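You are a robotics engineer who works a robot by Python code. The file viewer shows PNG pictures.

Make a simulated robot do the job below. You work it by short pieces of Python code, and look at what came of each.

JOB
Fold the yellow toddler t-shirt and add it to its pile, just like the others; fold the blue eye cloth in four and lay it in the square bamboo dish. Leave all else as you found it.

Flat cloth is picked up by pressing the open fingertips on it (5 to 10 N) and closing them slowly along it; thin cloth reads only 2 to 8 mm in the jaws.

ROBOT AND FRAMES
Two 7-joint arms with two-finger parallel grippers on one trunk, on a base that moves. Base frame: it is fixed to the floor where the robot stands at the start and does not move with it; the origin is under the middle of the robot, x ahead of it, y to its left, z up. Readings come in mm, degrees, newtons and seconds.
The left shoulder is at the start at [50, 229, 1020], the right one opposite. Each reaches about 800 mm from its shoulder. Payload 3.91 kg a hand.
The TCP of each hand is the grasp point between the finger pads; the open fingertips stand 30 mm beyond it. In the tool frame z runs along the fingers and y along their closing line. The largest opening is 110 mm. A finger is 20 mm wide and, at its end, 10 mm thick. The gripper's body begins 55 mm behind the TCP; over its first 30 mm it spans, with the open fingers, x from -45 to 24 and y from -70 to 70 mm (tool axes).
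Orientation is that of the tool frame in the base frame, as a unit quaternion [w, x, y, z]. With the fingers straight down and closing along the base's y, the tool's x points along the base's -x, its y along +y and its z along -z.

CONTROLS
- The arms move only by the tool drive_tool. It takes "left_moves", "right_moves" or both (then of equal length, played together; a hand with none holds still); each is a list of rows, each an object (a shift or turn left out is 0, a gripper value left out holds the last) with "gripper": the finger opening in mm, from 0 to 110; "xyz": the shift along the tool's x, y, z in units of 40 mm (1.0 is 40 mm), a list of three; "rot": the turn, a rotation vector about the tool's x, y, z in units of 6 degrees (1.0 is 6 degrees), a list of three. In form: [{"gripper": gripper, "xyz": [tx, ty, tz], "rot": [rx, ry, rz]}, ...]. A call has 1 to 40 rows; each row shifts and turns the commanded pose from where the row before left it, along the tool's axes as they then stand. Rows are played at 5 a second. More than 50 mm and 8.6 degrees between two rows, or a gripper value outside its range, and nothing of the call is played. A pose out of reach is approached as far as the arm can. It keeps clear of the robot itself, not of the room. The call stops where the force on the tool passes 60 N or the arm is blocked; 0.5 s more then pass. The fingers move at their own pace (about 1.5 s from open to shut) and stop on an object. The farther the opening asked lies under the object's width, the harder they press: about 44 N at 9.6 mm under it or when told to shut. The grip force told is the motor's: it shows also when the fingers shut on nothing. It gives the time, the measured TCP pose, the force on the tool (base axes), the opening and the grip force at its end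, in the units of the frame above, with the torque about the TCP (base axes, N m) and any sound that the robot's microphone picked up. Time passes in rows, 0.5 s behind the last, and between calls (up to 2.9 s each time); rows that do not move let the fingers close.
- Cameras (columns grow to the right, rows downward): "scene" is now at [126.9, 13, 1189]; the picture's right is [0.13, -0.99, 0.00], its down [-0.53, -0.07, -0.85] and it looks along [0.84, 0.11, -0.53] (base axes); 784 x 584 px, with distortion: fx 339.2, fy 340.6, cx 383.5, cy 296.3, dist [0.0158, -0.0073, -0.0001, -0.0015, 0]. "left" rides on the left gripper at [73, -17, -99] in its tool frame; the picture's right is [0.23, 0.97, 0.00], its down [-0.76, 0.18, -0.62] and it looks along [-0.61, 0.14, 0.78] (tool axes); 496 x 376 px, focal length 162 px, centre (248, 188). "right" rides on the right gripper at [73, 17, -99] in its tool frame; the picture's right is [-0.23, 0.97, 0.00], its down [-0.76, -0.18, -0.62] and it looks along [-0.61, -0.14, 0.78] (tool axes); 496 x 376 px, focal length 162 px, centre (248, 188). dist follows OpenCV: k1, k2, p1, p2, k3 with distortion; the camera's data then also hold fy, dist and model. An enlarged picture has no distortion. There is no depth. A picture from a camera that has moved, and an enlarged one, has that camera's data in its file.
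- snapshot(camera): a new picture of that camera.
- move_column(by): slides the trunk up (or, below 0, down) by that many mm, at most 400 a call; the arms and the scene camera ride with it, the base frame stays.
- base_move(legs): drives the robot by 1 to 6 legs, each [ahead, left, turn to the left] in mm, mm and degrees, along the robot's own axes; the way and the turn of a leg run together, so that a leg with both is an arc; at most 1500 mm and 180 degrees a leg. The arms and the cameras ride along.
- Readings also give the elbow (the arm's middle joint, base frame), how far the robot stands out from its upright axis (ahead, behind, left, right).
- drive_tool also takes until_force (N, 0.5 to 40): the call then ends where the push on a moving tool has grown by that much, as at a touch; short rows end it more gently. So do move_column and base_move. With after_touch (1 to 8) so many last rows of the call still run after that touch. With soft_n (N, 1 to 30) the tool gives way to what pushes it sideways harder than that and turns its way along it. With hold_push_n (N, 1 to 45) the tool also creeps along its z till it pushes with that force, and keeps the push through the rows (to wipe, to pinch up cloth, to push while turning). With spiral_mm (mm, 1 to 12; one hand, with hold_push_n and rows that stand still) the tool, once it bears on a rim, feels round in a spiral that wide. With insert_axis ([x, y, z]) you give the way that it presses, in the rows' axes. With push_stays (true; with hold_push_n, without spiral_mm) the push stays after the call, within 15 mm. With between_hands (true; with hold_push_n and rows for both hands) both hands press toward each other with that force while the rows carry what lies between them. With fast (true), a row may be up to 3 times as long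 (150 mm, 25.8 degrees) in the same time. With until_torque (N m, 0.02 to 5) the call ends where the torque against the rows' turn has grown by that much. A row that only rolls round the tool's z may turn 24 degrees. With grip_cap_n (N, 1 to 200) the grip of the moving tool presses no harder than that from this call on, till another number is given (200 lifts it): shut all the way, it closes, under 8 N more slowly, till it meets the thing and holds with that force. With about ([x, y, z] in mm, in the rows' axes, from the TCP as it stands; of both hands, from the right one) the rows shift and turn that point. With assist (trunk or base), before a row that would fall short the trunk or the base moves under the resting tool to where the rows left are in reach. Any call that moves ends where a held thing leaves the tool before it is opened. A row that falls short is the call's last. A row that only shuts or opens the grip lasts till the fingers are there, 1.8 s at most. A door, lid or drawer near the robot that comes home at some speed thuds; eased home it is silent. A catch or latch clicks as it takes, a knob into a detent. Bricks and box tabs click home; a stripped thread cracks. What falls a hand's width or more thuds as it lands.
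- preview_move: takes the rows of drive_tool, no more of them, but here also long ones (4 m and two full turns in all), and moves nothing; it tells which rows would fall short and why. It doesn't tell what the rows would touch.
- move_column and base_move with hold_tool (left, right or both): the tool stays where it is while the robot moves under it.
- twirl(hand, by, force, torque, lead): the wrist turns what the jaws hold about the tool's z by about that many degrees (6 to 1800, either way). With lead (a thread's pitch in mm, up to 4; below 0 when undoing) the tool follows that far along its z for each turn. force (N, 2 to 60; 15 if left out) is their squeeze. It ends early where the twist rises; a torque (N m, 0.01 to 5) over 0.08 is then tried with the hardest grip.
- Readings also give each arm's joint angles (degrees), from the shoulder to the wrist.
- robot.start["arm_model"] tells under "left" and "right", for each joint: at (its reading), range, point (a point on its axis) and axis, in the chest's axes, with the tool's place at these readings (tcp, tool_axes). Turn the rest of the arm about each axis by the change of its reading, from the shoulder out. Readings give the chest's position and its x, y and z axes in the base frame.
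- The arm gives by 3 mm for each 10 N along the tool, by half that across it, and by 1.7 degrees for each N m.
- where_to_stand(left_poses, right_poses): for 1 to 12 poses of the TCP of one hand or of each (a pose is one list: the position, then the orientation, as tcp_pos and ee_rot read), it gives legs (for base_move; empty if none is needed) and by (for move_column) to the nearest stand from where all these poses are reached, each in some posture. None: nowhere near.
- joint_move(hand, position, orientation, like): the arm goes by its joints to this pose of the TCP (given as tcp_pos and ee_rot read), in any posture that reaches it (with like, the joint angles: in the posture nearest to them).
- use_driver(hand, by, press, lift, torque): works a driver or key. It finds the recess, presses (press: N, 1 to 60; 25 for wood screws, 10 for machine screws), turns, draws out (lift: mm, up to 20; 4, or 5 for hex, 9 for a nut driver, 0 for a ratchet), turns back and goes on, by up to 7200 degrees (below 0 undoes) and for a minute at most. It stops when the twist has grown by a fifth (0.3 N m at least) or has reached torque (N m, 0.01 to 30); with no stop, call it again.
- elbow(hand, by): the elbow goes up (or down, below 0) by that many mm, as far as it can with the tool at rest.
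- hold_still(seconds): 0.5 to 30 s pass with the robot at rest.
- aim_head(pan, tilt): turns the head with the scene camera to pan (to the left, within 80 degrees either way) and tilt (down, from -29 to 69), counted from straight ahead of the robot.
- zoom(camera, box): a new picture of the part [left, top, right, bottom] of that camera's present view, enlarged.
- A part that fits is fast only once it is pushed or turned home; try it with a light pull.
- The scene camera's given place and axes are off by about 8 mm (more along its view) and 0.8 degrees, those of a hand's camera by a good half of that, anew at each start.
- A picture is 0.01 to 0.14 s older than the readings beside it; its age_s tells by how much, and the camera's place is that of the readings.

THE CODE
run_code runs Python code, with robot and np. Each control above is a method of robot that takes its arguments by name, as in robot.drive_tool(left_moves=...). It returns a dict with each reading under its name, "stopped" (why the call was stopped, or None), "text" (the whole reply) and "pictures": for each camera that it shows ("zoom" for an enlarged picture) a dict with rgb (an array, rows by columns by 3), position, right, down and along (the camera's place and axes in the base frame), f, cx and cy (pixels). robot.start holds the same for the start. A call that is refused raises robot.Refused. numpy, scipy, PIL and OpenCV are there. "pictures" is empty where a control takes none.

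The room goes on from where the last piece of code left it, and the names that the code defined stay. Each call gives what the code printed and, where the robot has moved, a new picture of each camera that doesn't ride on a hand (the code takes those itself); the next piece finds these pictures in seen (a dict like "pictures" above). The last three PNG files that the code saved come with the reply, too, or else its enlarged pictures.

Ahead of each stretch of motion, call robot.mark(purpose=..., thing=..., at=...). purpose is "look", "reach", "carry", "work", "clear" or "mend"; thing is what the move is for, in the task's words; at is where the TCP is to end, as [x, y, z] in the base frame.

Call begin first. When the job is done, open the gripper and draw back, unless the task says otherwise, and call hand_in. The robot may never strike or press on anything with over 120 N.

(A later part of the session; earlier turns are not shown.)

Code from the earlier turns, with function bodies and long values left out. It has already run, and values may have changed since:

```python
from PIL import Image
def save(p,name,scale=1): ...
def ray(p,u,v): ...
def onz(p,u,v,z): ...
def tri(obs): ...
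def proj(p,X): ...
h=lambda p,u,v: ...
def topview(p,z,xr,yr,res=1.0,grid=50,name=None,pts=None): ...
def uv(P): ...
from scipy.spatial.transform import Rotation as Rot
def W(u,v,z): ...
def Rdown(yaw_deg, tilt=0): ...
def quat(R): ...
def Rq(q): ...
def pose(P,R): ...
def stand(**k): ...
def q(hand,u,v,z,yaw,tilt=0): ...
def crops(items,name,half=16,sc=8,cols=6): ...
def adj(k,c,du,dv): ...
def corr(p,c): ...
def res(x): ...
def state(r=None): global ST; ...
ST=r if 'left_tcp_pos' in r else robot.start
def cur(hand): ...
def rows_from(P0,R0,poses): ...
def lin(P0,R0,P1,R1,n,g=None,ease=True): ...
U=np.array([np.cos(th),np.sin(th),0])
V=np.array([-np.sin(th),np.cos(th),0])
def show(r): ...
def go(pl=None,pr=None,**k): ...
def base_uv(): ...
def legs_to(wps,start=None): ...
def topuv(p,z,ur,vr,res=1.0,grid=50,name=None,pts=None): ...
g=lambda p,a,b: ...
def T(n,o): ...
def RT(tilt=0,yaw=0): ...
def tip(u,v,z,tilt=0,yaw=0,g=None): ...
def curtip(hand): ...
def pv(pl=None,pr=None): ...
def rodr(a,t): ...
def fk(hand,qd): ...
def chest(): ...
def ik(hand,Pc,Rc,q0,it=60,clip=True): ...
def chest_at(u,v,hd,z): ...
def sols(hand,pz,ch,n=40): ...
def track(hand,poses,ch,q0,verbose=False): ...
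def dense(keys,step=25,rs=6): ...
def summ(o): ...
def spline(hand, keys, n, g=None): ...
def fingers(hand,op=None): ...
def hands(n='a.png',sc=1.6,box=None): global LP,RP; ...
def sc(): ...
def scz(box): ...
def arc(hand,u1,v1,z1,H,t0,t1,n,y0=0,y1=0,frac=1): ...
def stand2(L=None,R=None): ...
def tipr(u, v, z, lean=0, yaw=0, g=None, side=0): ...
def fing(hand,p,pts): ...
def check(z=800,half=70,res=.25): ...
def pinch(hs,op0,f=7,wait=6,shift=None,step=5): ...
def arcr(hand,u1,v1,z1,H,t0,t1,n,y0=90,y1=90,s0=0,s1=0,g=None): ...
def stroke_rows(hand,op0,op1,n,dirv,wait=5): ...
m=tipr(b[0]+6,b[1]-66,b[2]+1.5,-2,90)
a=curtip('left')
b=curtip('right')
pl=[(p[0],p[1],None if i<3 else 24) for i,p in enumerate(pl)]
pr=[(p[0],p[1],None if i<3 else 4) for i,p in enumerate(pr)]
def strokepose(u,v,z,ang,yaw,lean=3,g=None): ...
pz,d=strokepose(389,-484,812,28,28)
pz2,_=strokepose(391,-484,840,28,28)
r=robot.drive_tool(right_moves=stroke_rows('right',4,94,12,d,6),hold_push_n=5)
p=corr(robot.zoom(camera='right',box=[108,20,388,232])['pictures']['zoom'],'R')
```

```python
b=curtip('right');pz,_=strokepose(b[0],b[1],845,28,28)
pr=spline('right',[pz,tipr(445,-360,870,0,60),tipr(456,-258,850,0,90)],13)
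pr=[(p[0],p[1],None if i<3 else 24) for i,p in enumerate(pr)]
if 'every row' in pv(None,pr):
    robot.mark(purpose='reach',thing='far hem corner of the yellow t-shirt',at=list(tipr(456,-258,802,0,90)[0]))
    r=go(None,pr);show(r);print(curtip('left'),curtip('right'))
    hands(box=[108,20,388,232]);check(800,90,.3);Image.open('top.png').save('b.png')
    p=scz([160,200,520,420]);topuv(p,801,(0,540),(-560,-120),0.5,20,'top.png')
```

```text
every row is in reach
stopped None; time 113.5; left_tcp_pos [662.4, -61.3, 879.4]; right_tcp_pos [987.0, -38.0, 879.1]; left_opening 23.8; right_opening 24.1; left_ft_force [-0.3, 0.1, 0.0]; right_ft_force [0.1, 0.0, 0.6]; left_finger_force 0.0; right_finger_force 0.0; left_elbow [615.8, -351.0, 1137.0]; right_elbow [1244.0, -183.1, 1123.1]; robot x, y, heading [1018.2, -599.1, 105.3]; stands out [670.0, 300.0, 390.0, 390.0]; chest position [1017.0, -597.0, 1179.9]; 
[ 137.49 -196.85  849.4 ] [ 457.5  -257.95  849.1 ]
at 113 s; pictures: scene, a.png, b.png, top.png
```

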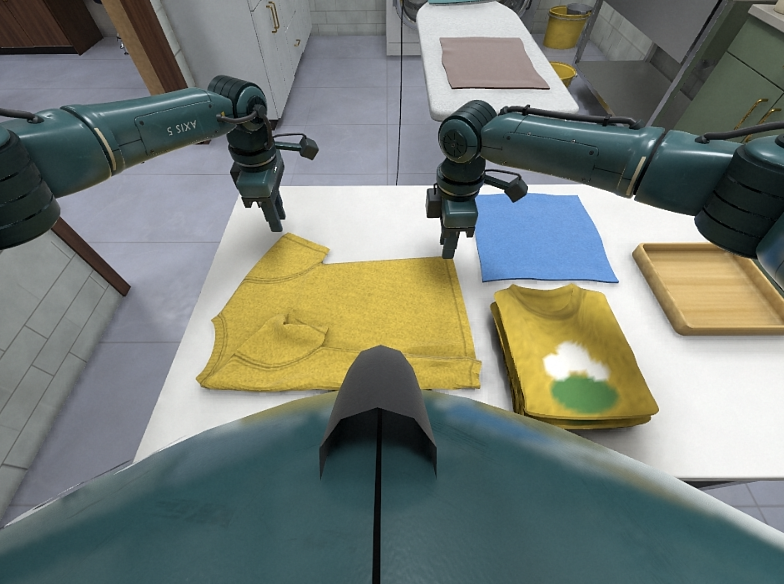

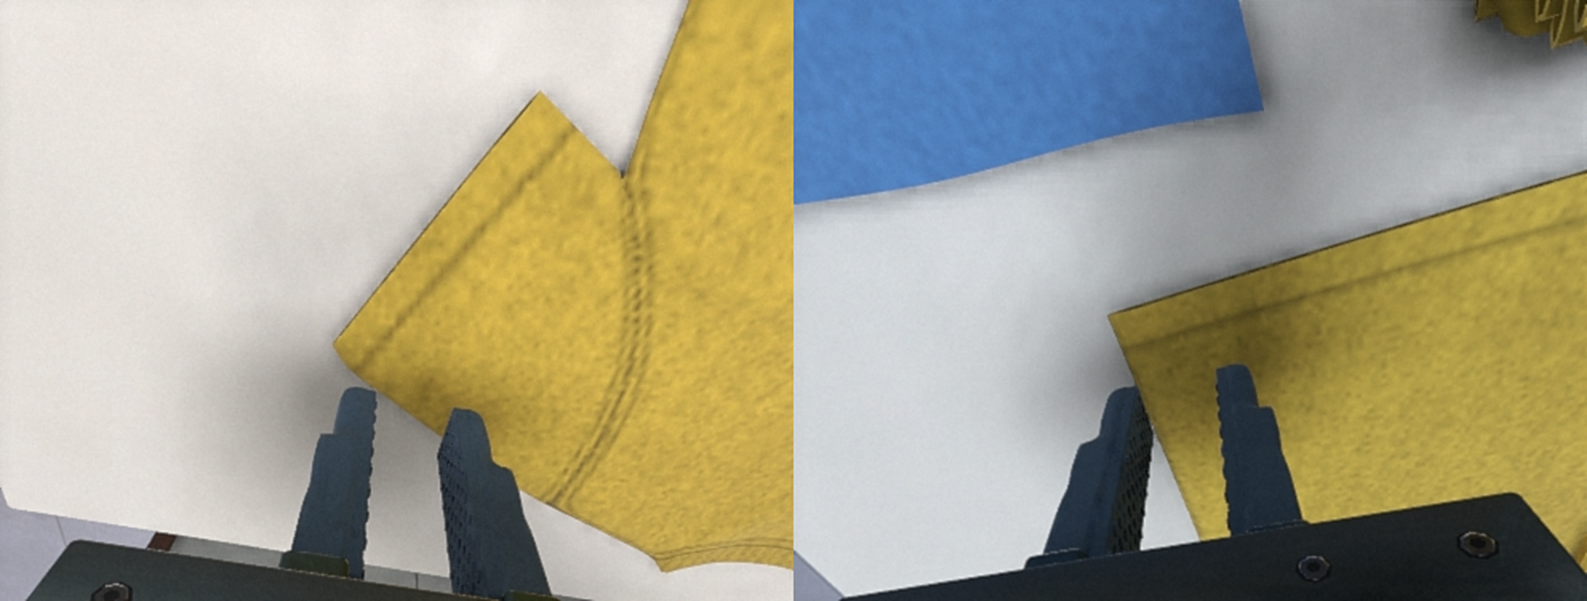

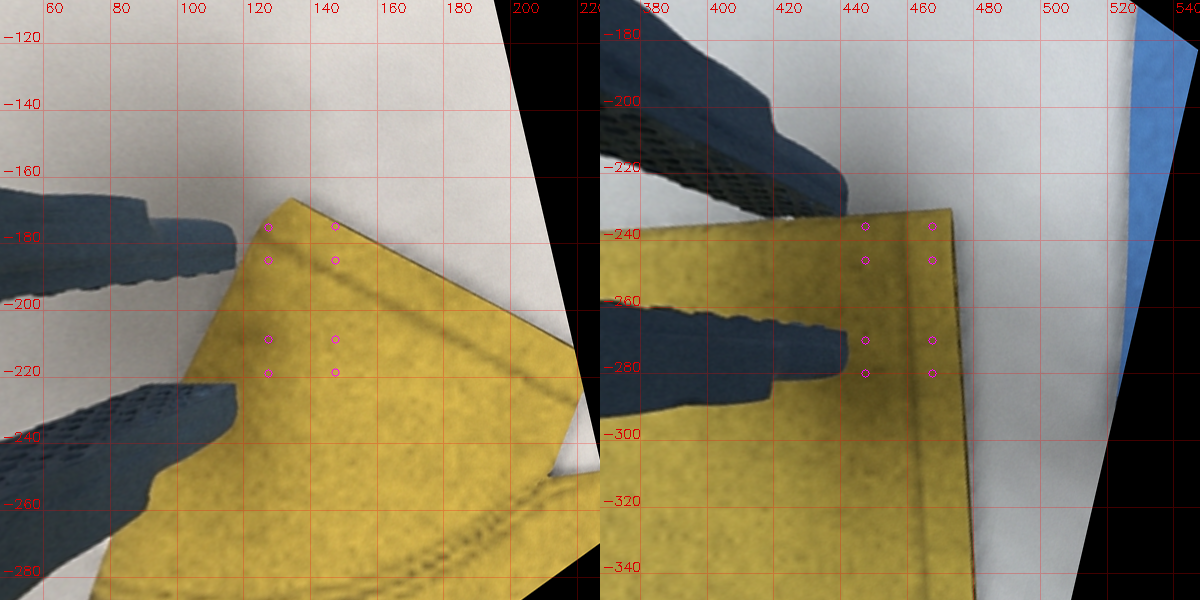

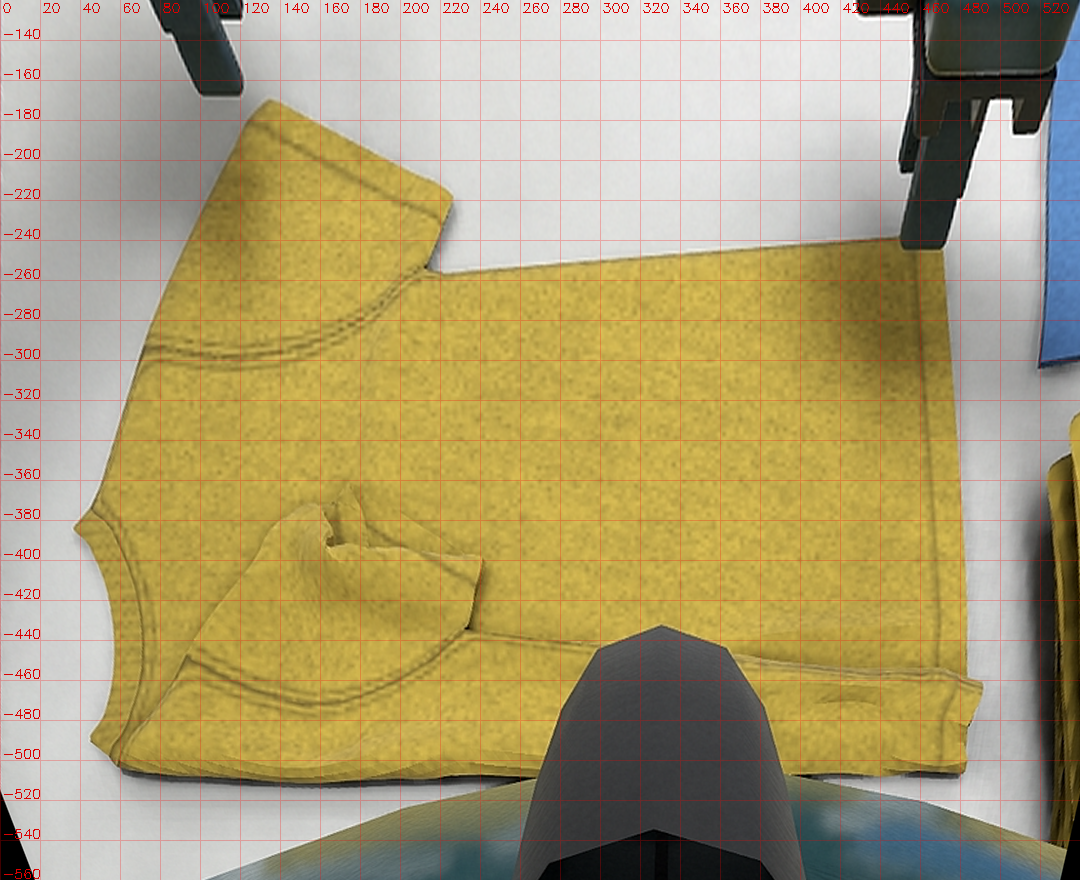

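```python
gl=tipr(136,-189,807,0,94);gr=tipr(460,-250,808,0,94)
pl=lin(*cur('left'),*gl[:2],4,g=21);pr=lin(*cur('right'),*gr[:2],4,g=21)
endl=tipr(150,-435,826,52,94);endr=tipr(468,-366,819,45,94)
if 'every row' in pv(pl+[tipr(136,-189,799,0,94),tipr(143,-320,915,26,94),endl],pr+[tipr(460,-250,801,0,94),tipr(464,-310,850,22,94),endr]):
    r=go(pl,pr);show(r)
    def pinch(hs,op0,f=7,wait=5,shift=None,step=4.5):
        ops=[o for o in np.arange(op0-step,5.9,-step)]+[0,0,0];a={}
        for hand in hs:
            rows=[dict(xyz=[0,0,0]) for _ in range(wait)];R=cur(hand)[1]
            s=(0.6,0) if not shift or hand not in shift else shift[hand]
            n=len(ops)-1
            d=R.T@(U*s[0]+V*s[1])/40/n
            rows+=[dict(gripper=float(o),xyz=[float(x) for x in (d if i<n else d*0)]) for i,o in enumerate(ops)]
            a[hand+'_moves']=rows
        r=robot.drive_tool(**a,hold_push_n=f);show(r);print(curtip('left'),curtip('right'));return r
    pinch(['left','right'],21,shift=dict(left=(0.5,-7),right=(0.5,-7)))
    hands(box=[168,100,328,220])
```

```text
left hand would fall short: row 7 (row 7: joint 3, 5 at its end (1 is at the shoulder); short by 61.0 mm and 11.0 degrees; another posture of the arm reaches the last pose; with assist the robot looks for a place from which the rows are in reach)
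at 113 s; pictures: scene
```

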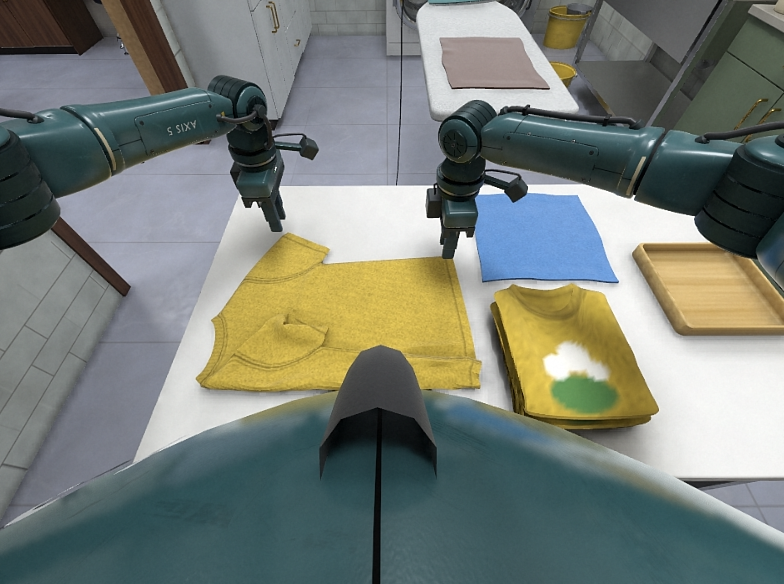

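```python
print(ST['time'],curtip('left'),curtip('right'),ST['left_joint angles'])
for ln in (45,38,32,25):
    endl=tipr(150,-435,826,ln,94)
    print(ln,end=' ')
    pv(pl+[tipr(136,-189,799,0,94),tipr(143,-320,915,ln/2,94),endl,tipr(150,-465,860,ln-10,94)],pr+[tipr(460,-250,801,0,94),tipr(464,-310,850,22,94),endr,tipr(468,-400,850,35,94)])
```

```text
113.5 [ 137.49 -196.85  849.4 ] [ 457.5  -257.95  849.1 ] [82.3, 20.9, -98.5, 49.2, -88.5, 76.7, -61.6]
45 left hand would fall short: row 7, 8 (row 7: joint 3, 5 at its end (1 is at the shoulder); short by 39.0 mm and 6.0 degrees; the last pose is in reach with the trunk moved by 50.0 mm; with assist the robot looks for a place from which the rows are in reach)
38 left hand would fall short: row 7 (row 7: joint 3, 5 at its end (1 is at the shoulder); short by 11.0 mm and 2.0 degrees; another posture of the arm reaches the last pose; with assist the robot looks for a place from which the rows are in reach)
32 every row is in reach
25 every row is in reach
at 113 s; pictures: scene
```

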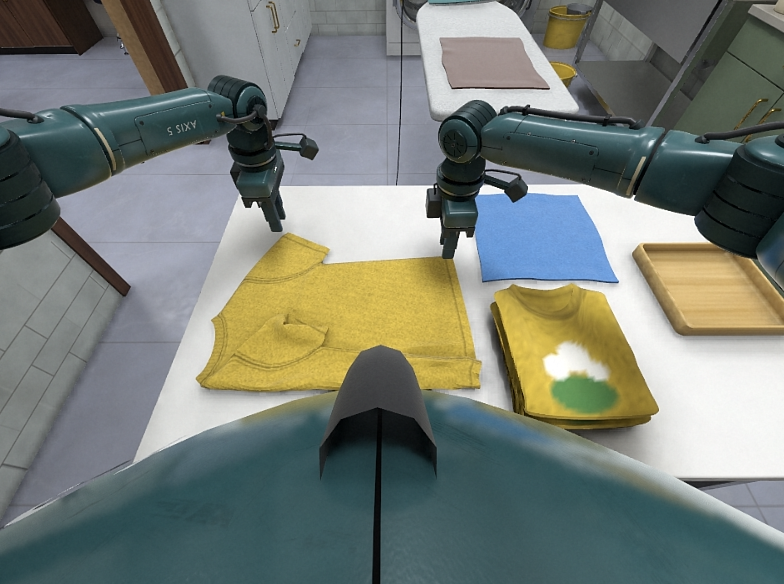

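```python
def pinch(hs,op0,f=7,wait=5,shift=None,step=4.5):
    ops=[o for o in np.arange(op0-step,5.9,-step)]+[0,0,0];a={}
    for hand in hs:
        rows=[dict(xyz=[0,0,0]) for _ in range(wait)];R=cur(hand)[1]
        s=(0.6,0) if not shift or hand not in shift else shift[hand]
        n=len(ops)-2
        d=R.T@(U*s[0]+V*s[1])/40/n
        rows+=[dict(gripper=float(o),xyz=[float(x) for x in (d if i<n else d*0)]) for i,o in enumerate(ops)]
        a[hand+'_moves']=rows
    r=robot.drive_tool(**a,hold_push_n=f);show(r);print(curtip('left'),curtip('right'));return r
robot.mark(purpose='reach',thing='far sleeve tip and far hem corner of the yellow t-shirt',at=list(gr[0]))
r=go(pl,pr);show(r)
pinch(['left','right'],21,shift=dict(left=(0.5,-7),right=(0.5,-7)))
hands(box=[168,100,328,220])
```

```text
stopped None; time 114.8; left_tcp_pos [659.1, -54.1, 837.0]; right_tcp_pos [986.8, -29.5, 837.8]; left_opening 20.7; right_opening 21.4; left_ft_force [0.0, -0.2, -0.1]; right_ft_force [0.1, 0.6, 0.5]; left_finger_force 0.0; right_finger_force 0.0; left_elbow [640.9, -342.0, 1111.9]; right_elbow [1231.2, -187.1, 1101.0]; robot x, y, heading [1018.2, -599.1, 105.3]; stands out [680.0, 300.0, 360.0, 380.0]; chest position [1017.0, -597.1, 1179.9]; 
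stopped None; time 117.1; left_tcp_pos [661.4, -60.0, 826.4]; right_tcp_pos [988.5, -35.2, 834.2]; left_opening 0.0; right_opening 1.7; left_ft_force [-1.2, 1.3, 7.0]; right_ft_force [-0.2, 1.9, 6.8]; left_finger_force 8.3; right_finger_force 38.4; left_elbow [636.1, -346.0, 1106.9]; right_elbow [1236.0, -188.0, 1099.0]; robot x, y, heading [1018.2, -599.1, 105.3]; stands out [670.0, 300.0, 360.0, 380.0]; chest position [1017.1, -597.8, 1179.7]; 
[ 136.99 -195.23  796.4 ] [ 459.51 -255.42  804.2 ]
at 117 s; pictures: scene, a.png
```

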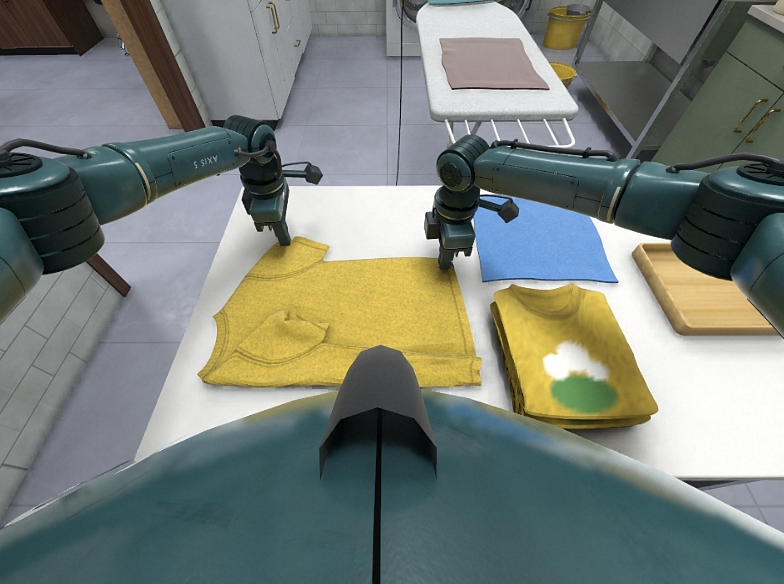

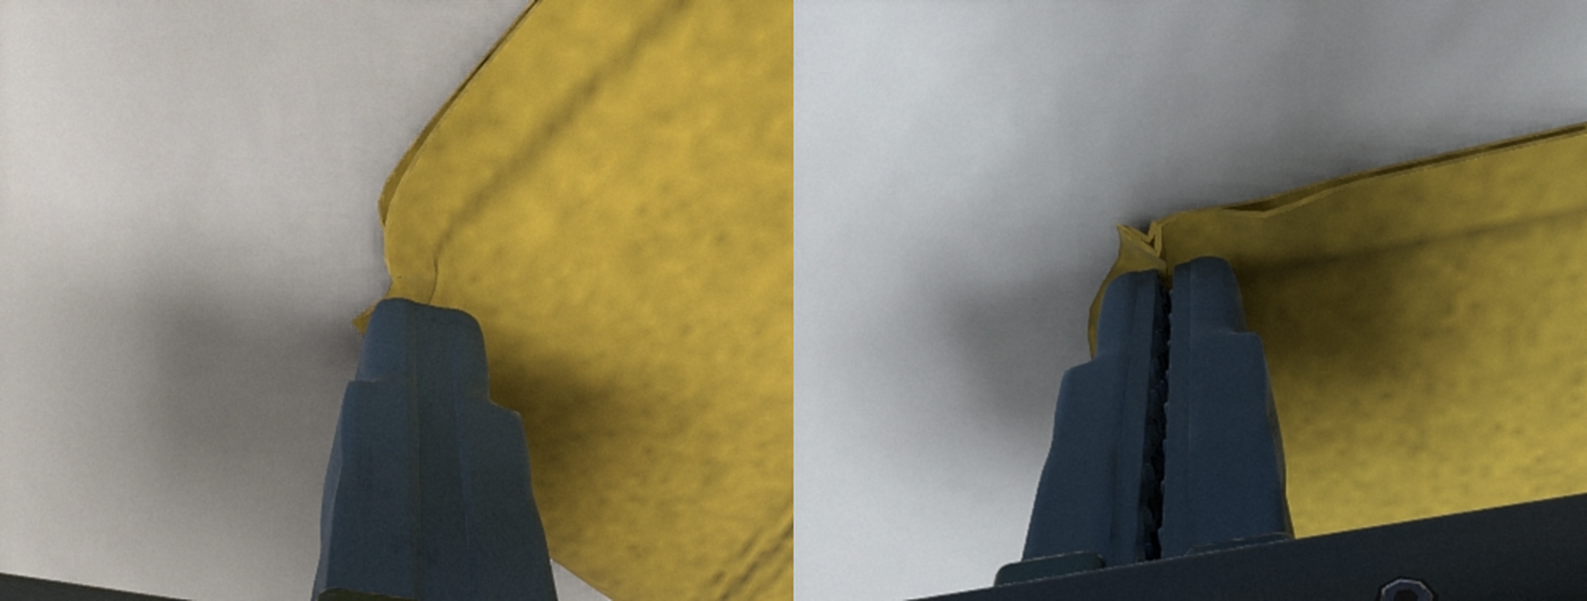

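```python
robot.mark(purpose='work',thing='fold the far side of the yellow t-shirt',at=list(tipr(468,-366,819,45,94)[0]))
pl=lin(*cur('left'),*tipr(137,-200,820,2,94)[:2],3,g=0);pr=lin(*cur('right'),*tipr(460,-258,814,3,94)[:2],3,g=0)
r=go(pl,pr);show(r)
hands(box=[148,80,348,232])
p=scz([230,200,500,330]);save(p,'b.png',1.5)
```

```text
stopped None; time 118.2; left_tcp_pos [662.4, -66.5, 846.0]; right_tcp_pos [990.8, -39.6, 839.8]; left_opening 0.0; right_opening 1.4; left_ft_force [0.0, 0.0, 0.1]; right_ft_force [0.1, 0.3, 0.3]; left_finger_force 8.5; right_finger_force 37.8; left_elbow [614.9, -355.2, 1121.2]; right_elbow [1249.0, -187.9, 1102.0]; robot x, y, heading [1018.2, -599.1, 105.3]; stands out [660.0, 300.0, 390.0, 390.0]; chest position [1016.8, -596.9, 1179.6];
at 118 s; pictures: scene, a.png, b.png
```

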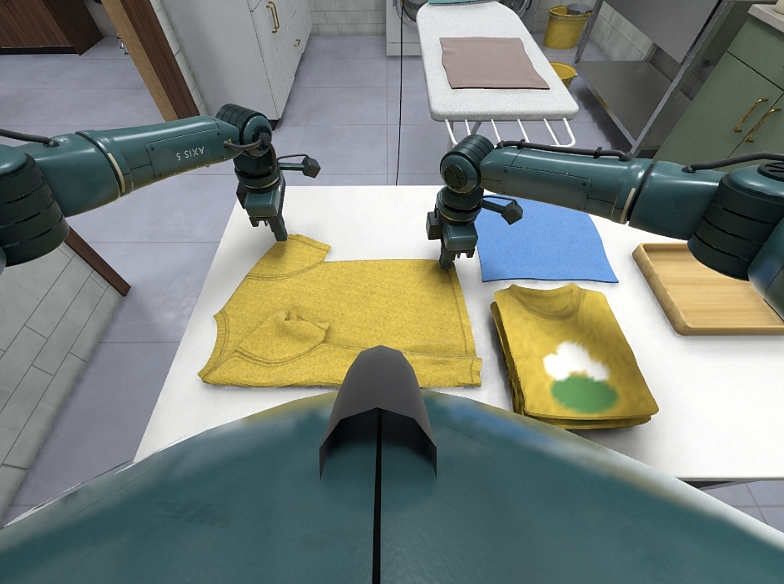

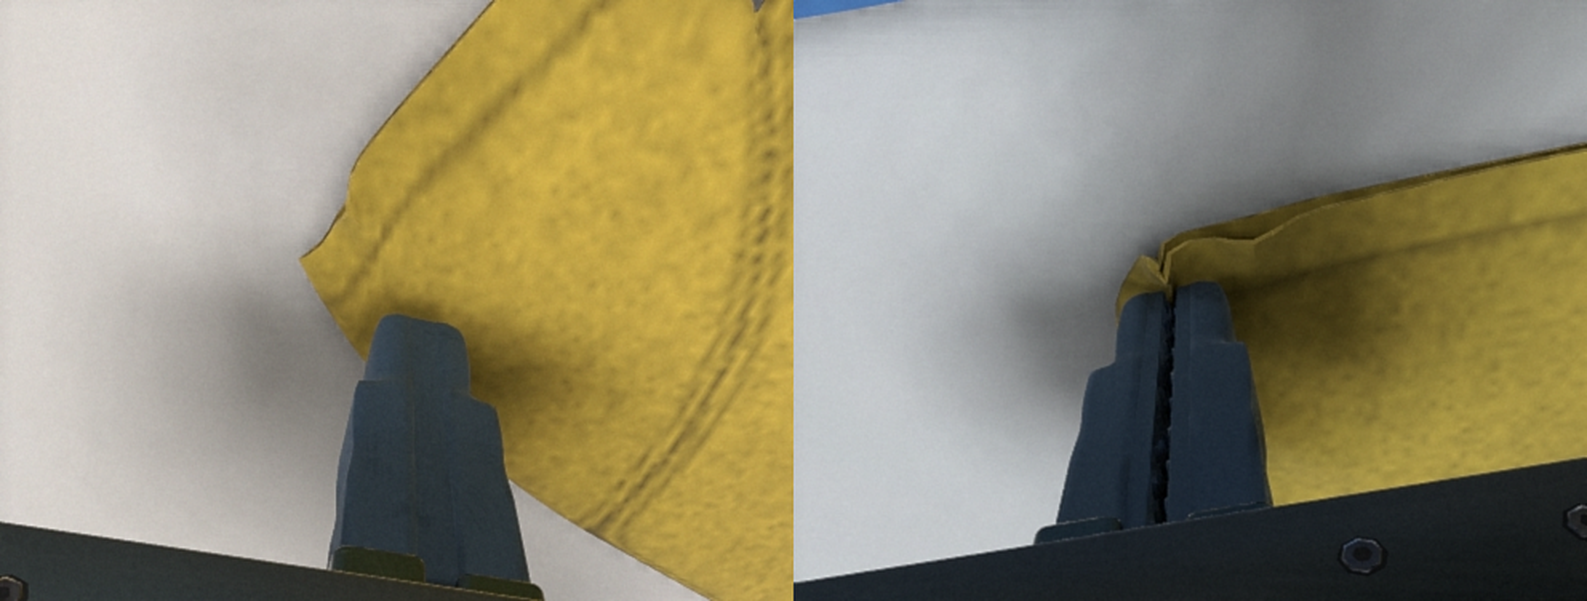

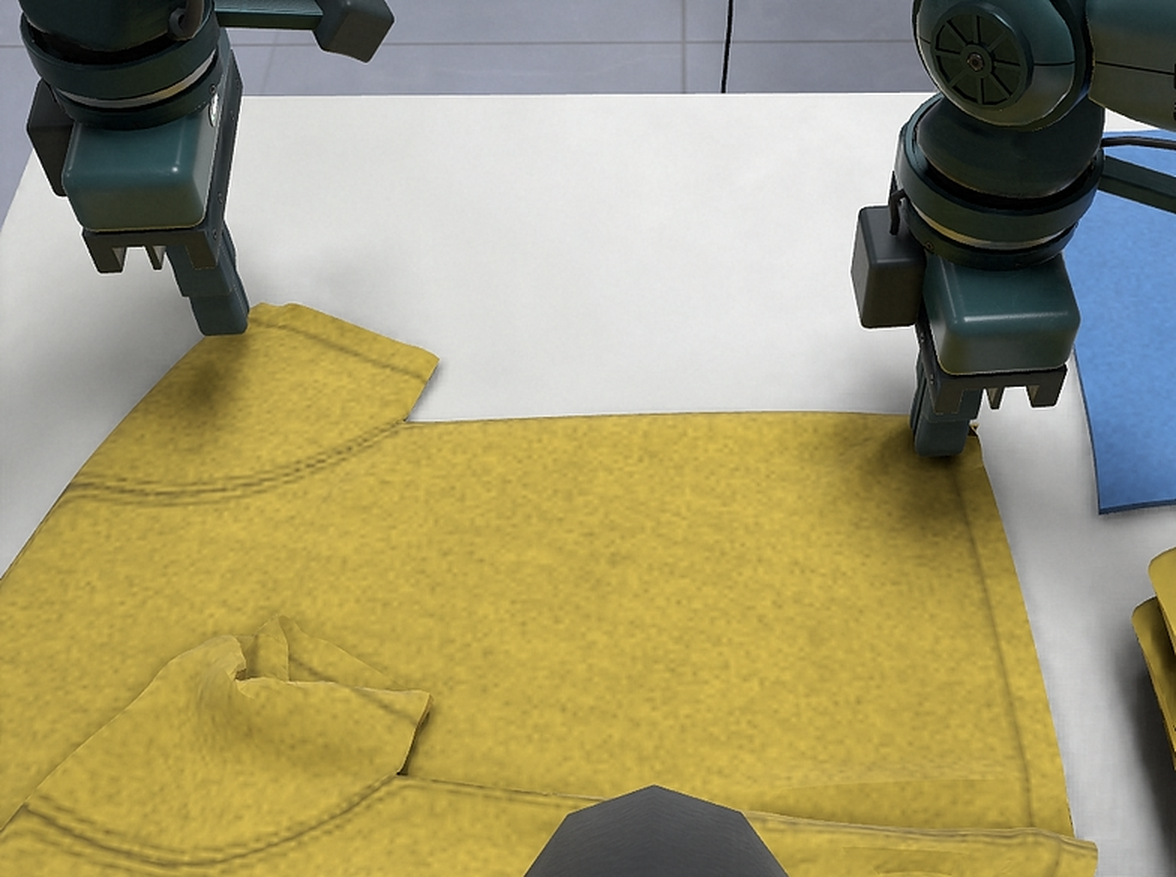

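```python
t_=uv(onz(corr(LP,'L'),301/1.6,259/1.6,797));print('tip',t_)
gl=tipr(t_[0]+2,t_[1]-13-15.5,801,0,94)
pl=spline('left',[tipr(t_[0]+2,t_[1]-28.5,813,0,94),gl],4,g=31)
robot.mark(purpose='mend',thing='far sleeve tip of the yellow t-shirt (first pinch missed)',at=list(gl[0]))
r=go(pl,None);show(r);print(curtip('left'))
pinch(['left'],31,shift=dict(left=(0.7,-11)),step=4.2)
hands(box=[168,100,328,220])
```

```text
tip [ 139.62 -170.65  797.  ]
stopped None; time 119.3; left_tcp_pos [666.9, -62.5, 830.9]; right_tcp_pos [990.7, -39.6, 839.8]; left_opening 30.9; right_opening 1.4; left_ft_force [-0.3, 0.0, 0.2]; right_ft_force [0.1, 0.2, 0.4]; left_finger_force 0.0; right_finger_force 38.2; left_elbow [629.9, -348.1, 1110.0]; right_elbow [1249.0, -187.9, 1102.0]; robot x, y, heading [1018.2, -599.1, 105.3]; stands out [670.0, 300.0, 370.0, 390.0]; chest position [1016.8, -596.9, 1179.6]; 
[ 141.76 -199.19  800.9 ]
stopped None; time 122.1; left_tcp_pos [670.9, -70.7, 826.6]; right_tcp_pos [991.0, -39.8, 839.9]; left_opening 4.1; right_opening 1.4; left_ft_force [0.0, 1.5, 6.4]; right_ft_force [0.2, 0.4, 0.4]; left_finger_force 16.8; right_finger_force 37.4; left_elbow [621.0, -354.2, 1109.9]; right_elbow [1249.0, -187.9, 1102.0]; robot x, y, heading [1018.2, -599.1, 105.3]; stands out [660.0, 300.0, 380.0, 400.0]; chest position [1017.1, -597.3, 1179.6]; 
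[ 143.54 -207.9   796.6 ] [ 460.53 -259.58  809.92]
at 122 s; pictures: scene, a.png
```

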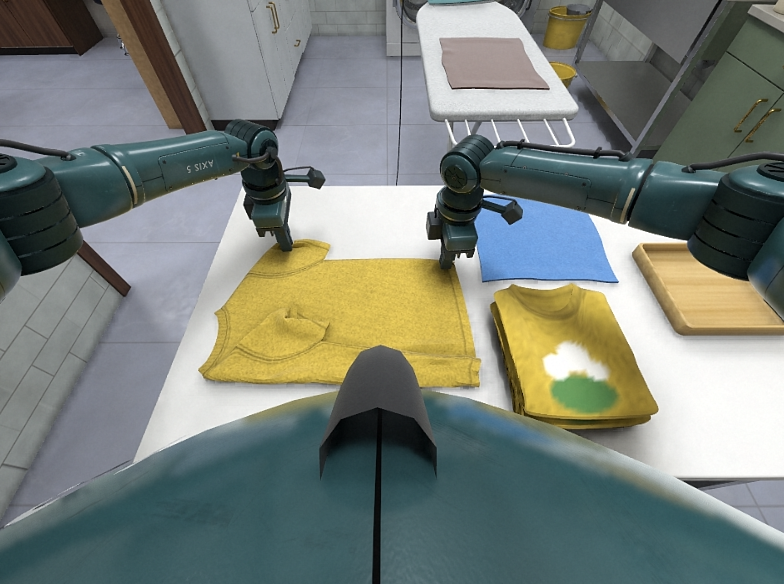

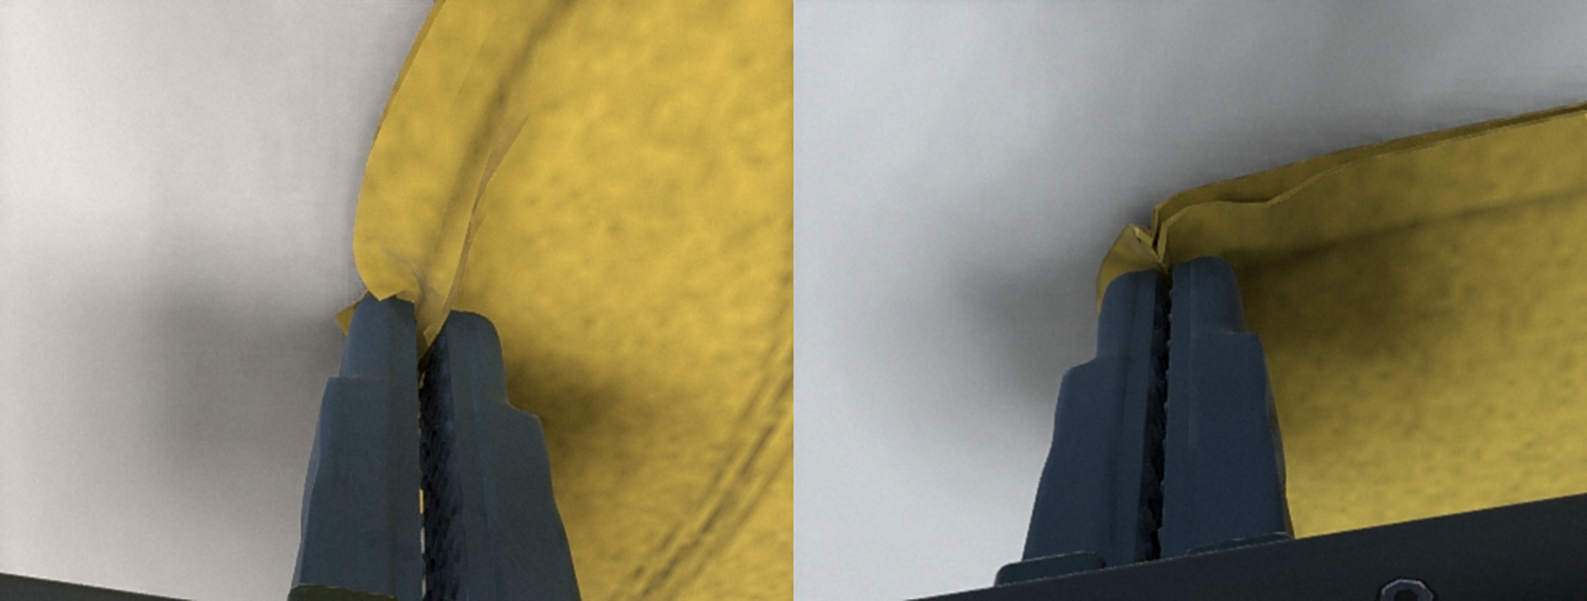

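```python
def arc2(hand,u1,v1,z1,H,t0,t1,n,y=94): return arcr(hand,u1,v1,z1,H,t0,t1,n,y,y,g=0)
pl=arc2('left',154,-412,832,92,0,32,18);pr=arc2('right',467,-356,822,34,3,45,18)
if 'every row' in pv(pl,pr):
    robot.mark(purpose='work',thing='fold the far side of the yellow t-shirt',at=list(pl[-1][0]))
    r=go(pl,pr);show(r);print(curtip('left'),curtip('right'))
    hands(box=[108,40,388,252])
    p=scz([160,230,520,420]);save(p,'b.png',1.5);topuv(p,803,(0,540),(-560,-220),0.5,20,'top.png')
```

```text
every row is in reach
stopped None; time 126.2; left_tcp_pos [738.6, -281.5, 855.2]; right_tcp_pos [1027.3, -150.6, 843.4]; left_opening 3.7; right_opening 1.4; left_ft_force [0.1, 0.0, 0.0]; right_ft_force [-0.3, 0.2, 0.7]; left_finger_force 16.0; right_finger_force 37.1; left_elbow [502.8, -487.0, 1120.1]; right_elbow [1342.1, -221.1, 1071.0]; robot x, y, heading [1018.2, -599.1, 105.3]; stands out [460.0, 300.0, 530.0, 480.0]; chest position [1016.7, -596.9, 1177.5]; 
[ 154.61 -413.72  829.61] [ 467.14 -356.05  822.14]
at 126 s; pictures: scene, a.png, b.png, top.png
```

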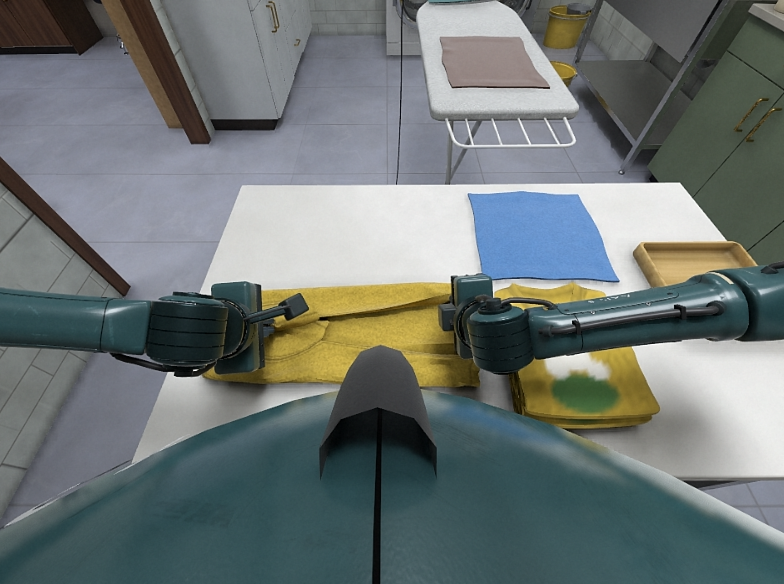

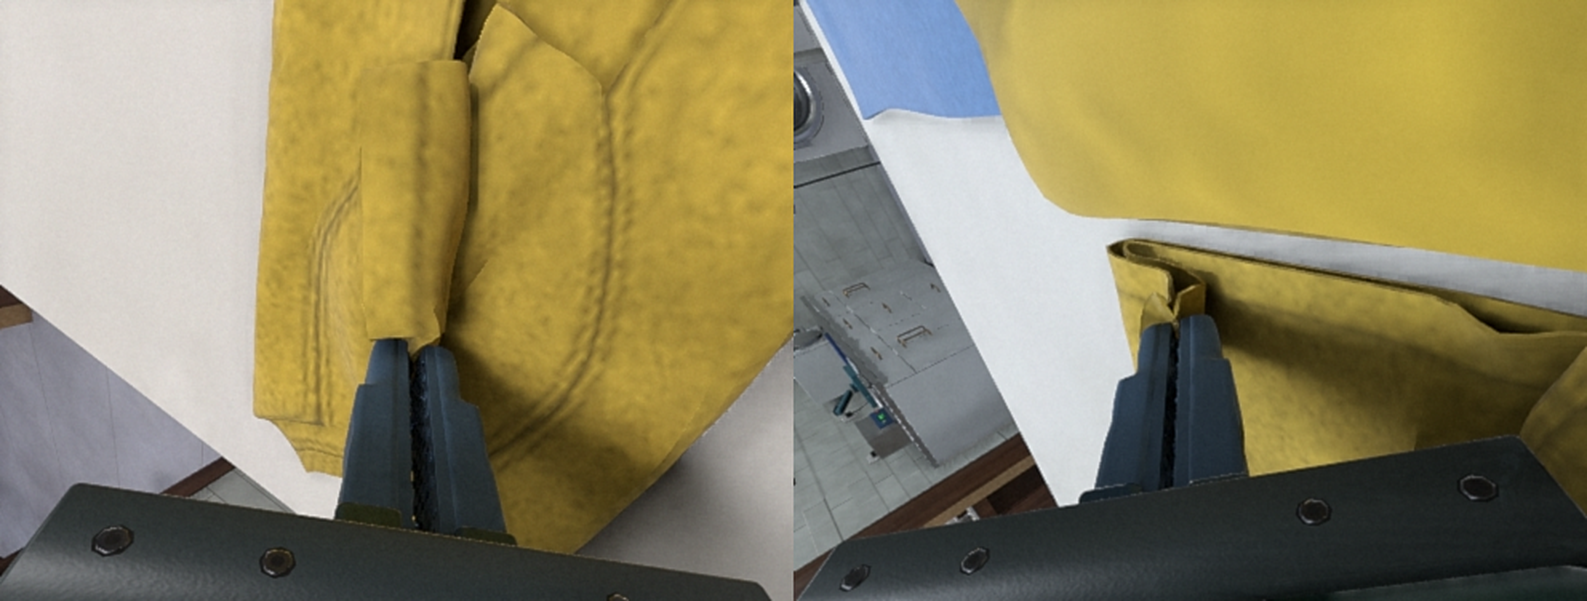

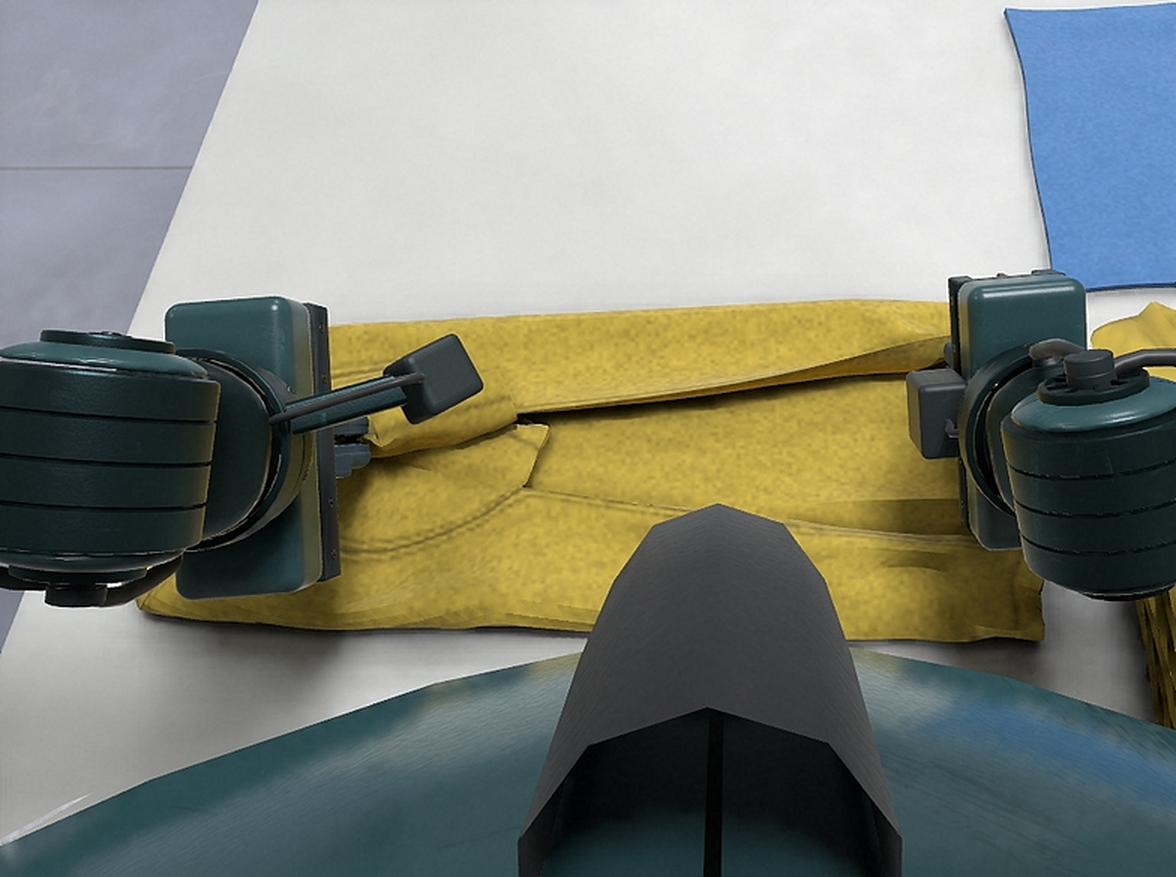

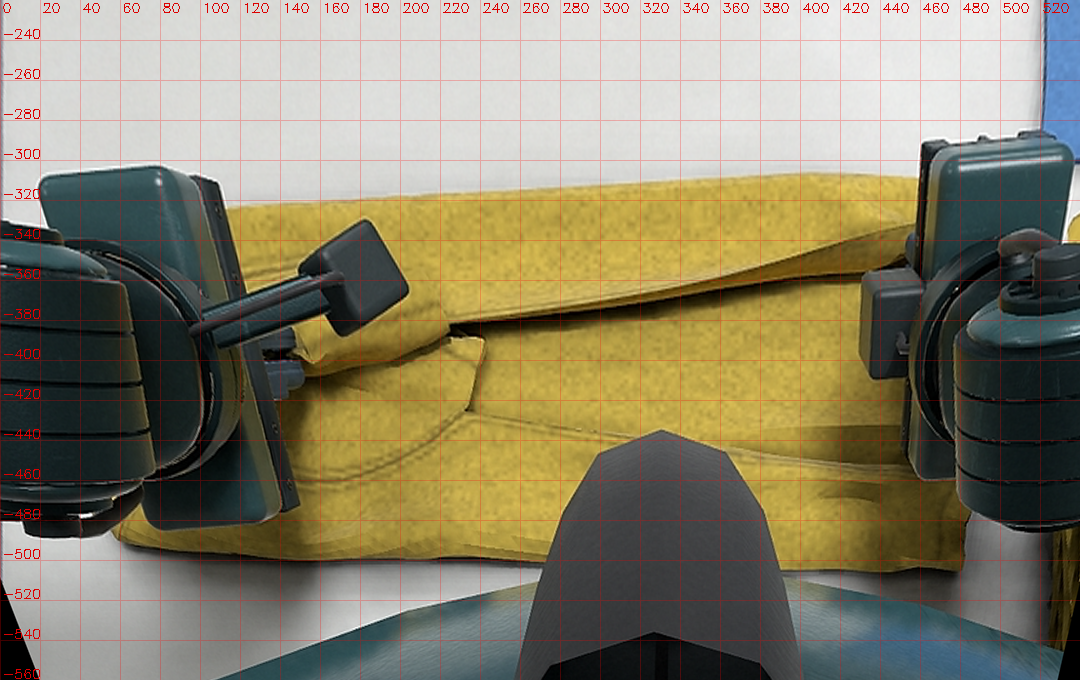

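```python
pl=lin(*cur('left'),*tipr(155,-417,826,32,94)[:2],3);pr=lin(*cur('right'),*tipr(469,-377,819,45,94)[:2],3)
pl2=[tipr(155,-418,827,32,94,11),tipr(155,-420,829,31,94,18),tipr(155,-428,833,28,94,22),tipr(155,-440,843,22,94),tipr(153,-445,862,15,94),tipr(151,-425,885,9,94),tipr(150,-390,895,5,94),tipr(150,-365,895,2,94)]
pr2=[tipr(469,-378,820,45,94,9),tipr(469,-380,822,45,94,15),tipr(469,-388,824,43,94,18),tipr(469,-402,829,38,94),tipr(467,-416,845,31,94),tipr(460,-410,870,23,92),tipr(450,-385,888,15,90),tipr(440,-365,892,8,88)]
if 'every row' in pv(pl+pl2,pr+pr2):
    r=go(pl,pr);show(r)
    robot.mark(purpose='clear',thing='far side of the yellow t-shirt',at=list(pl2[-1][0]))
    r=go(pl2,pr2);show(r);print(curtip('left'),curtip('right'))
    hands(box=[118,10,378,206])
    p=scz([160,230,520,420]);save(p,'b.png',1.5);topuv(p,805,(0,540),(-560,-220),0.5,20,'top.png')
```

```text
every row is in reach
stopped None; time 127.2; left_tcp_pos [739.7, -285.0, 851.5]; right_tcp_pos [1035.1, -169.7, 839.5]; left_opening 3.7; right_opening 1.4; left_ft_force [0.0, 0.1, 0.3]; right_ft_force [-0.1, 0.2, 0.6]; left_finger_force 15.2; right_finger_force 37.7; left_elbow [505.0, -486.0, 1118.0]; right_elbow [1345.2, -223.9, 1068.1]; robot x, y, heading [1018.2, -599.1, 105.3]; stands out [440.0, 300.0, 530.0, 480.0]; chest position [1016.9, -597.0, 1180.2]; 
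stopped None; time 129.3; left_tcp_pos [717.9, -221.8, 926.0]; right_tcp_pos [997.9, -149.6, 922.7]; left_opening 21.8; right_opening 18.4; left_ft_force [-0.2, 0.2, 0.1]; right_ft_force [-0.1, -0.4, 0.2]; left_finger_force 0.0; right_finger_force 0.1; left_elbow [520.1, -444.1, 1176.9]; right_elbow [1303.2, -192.0, 1129.0]; robot x, y, heading [1018.2, -599.1, 105.3]; stands out [500.0, 300.0, 500.0, 440.0]; chest position [1016.7, -597.1, 1180.2]; 
[ 149.89 -365.21  896.02] [ 439.17 -364.7   892.97]
at 129 s; pictures: scene, a.png, b.png, top.png
```

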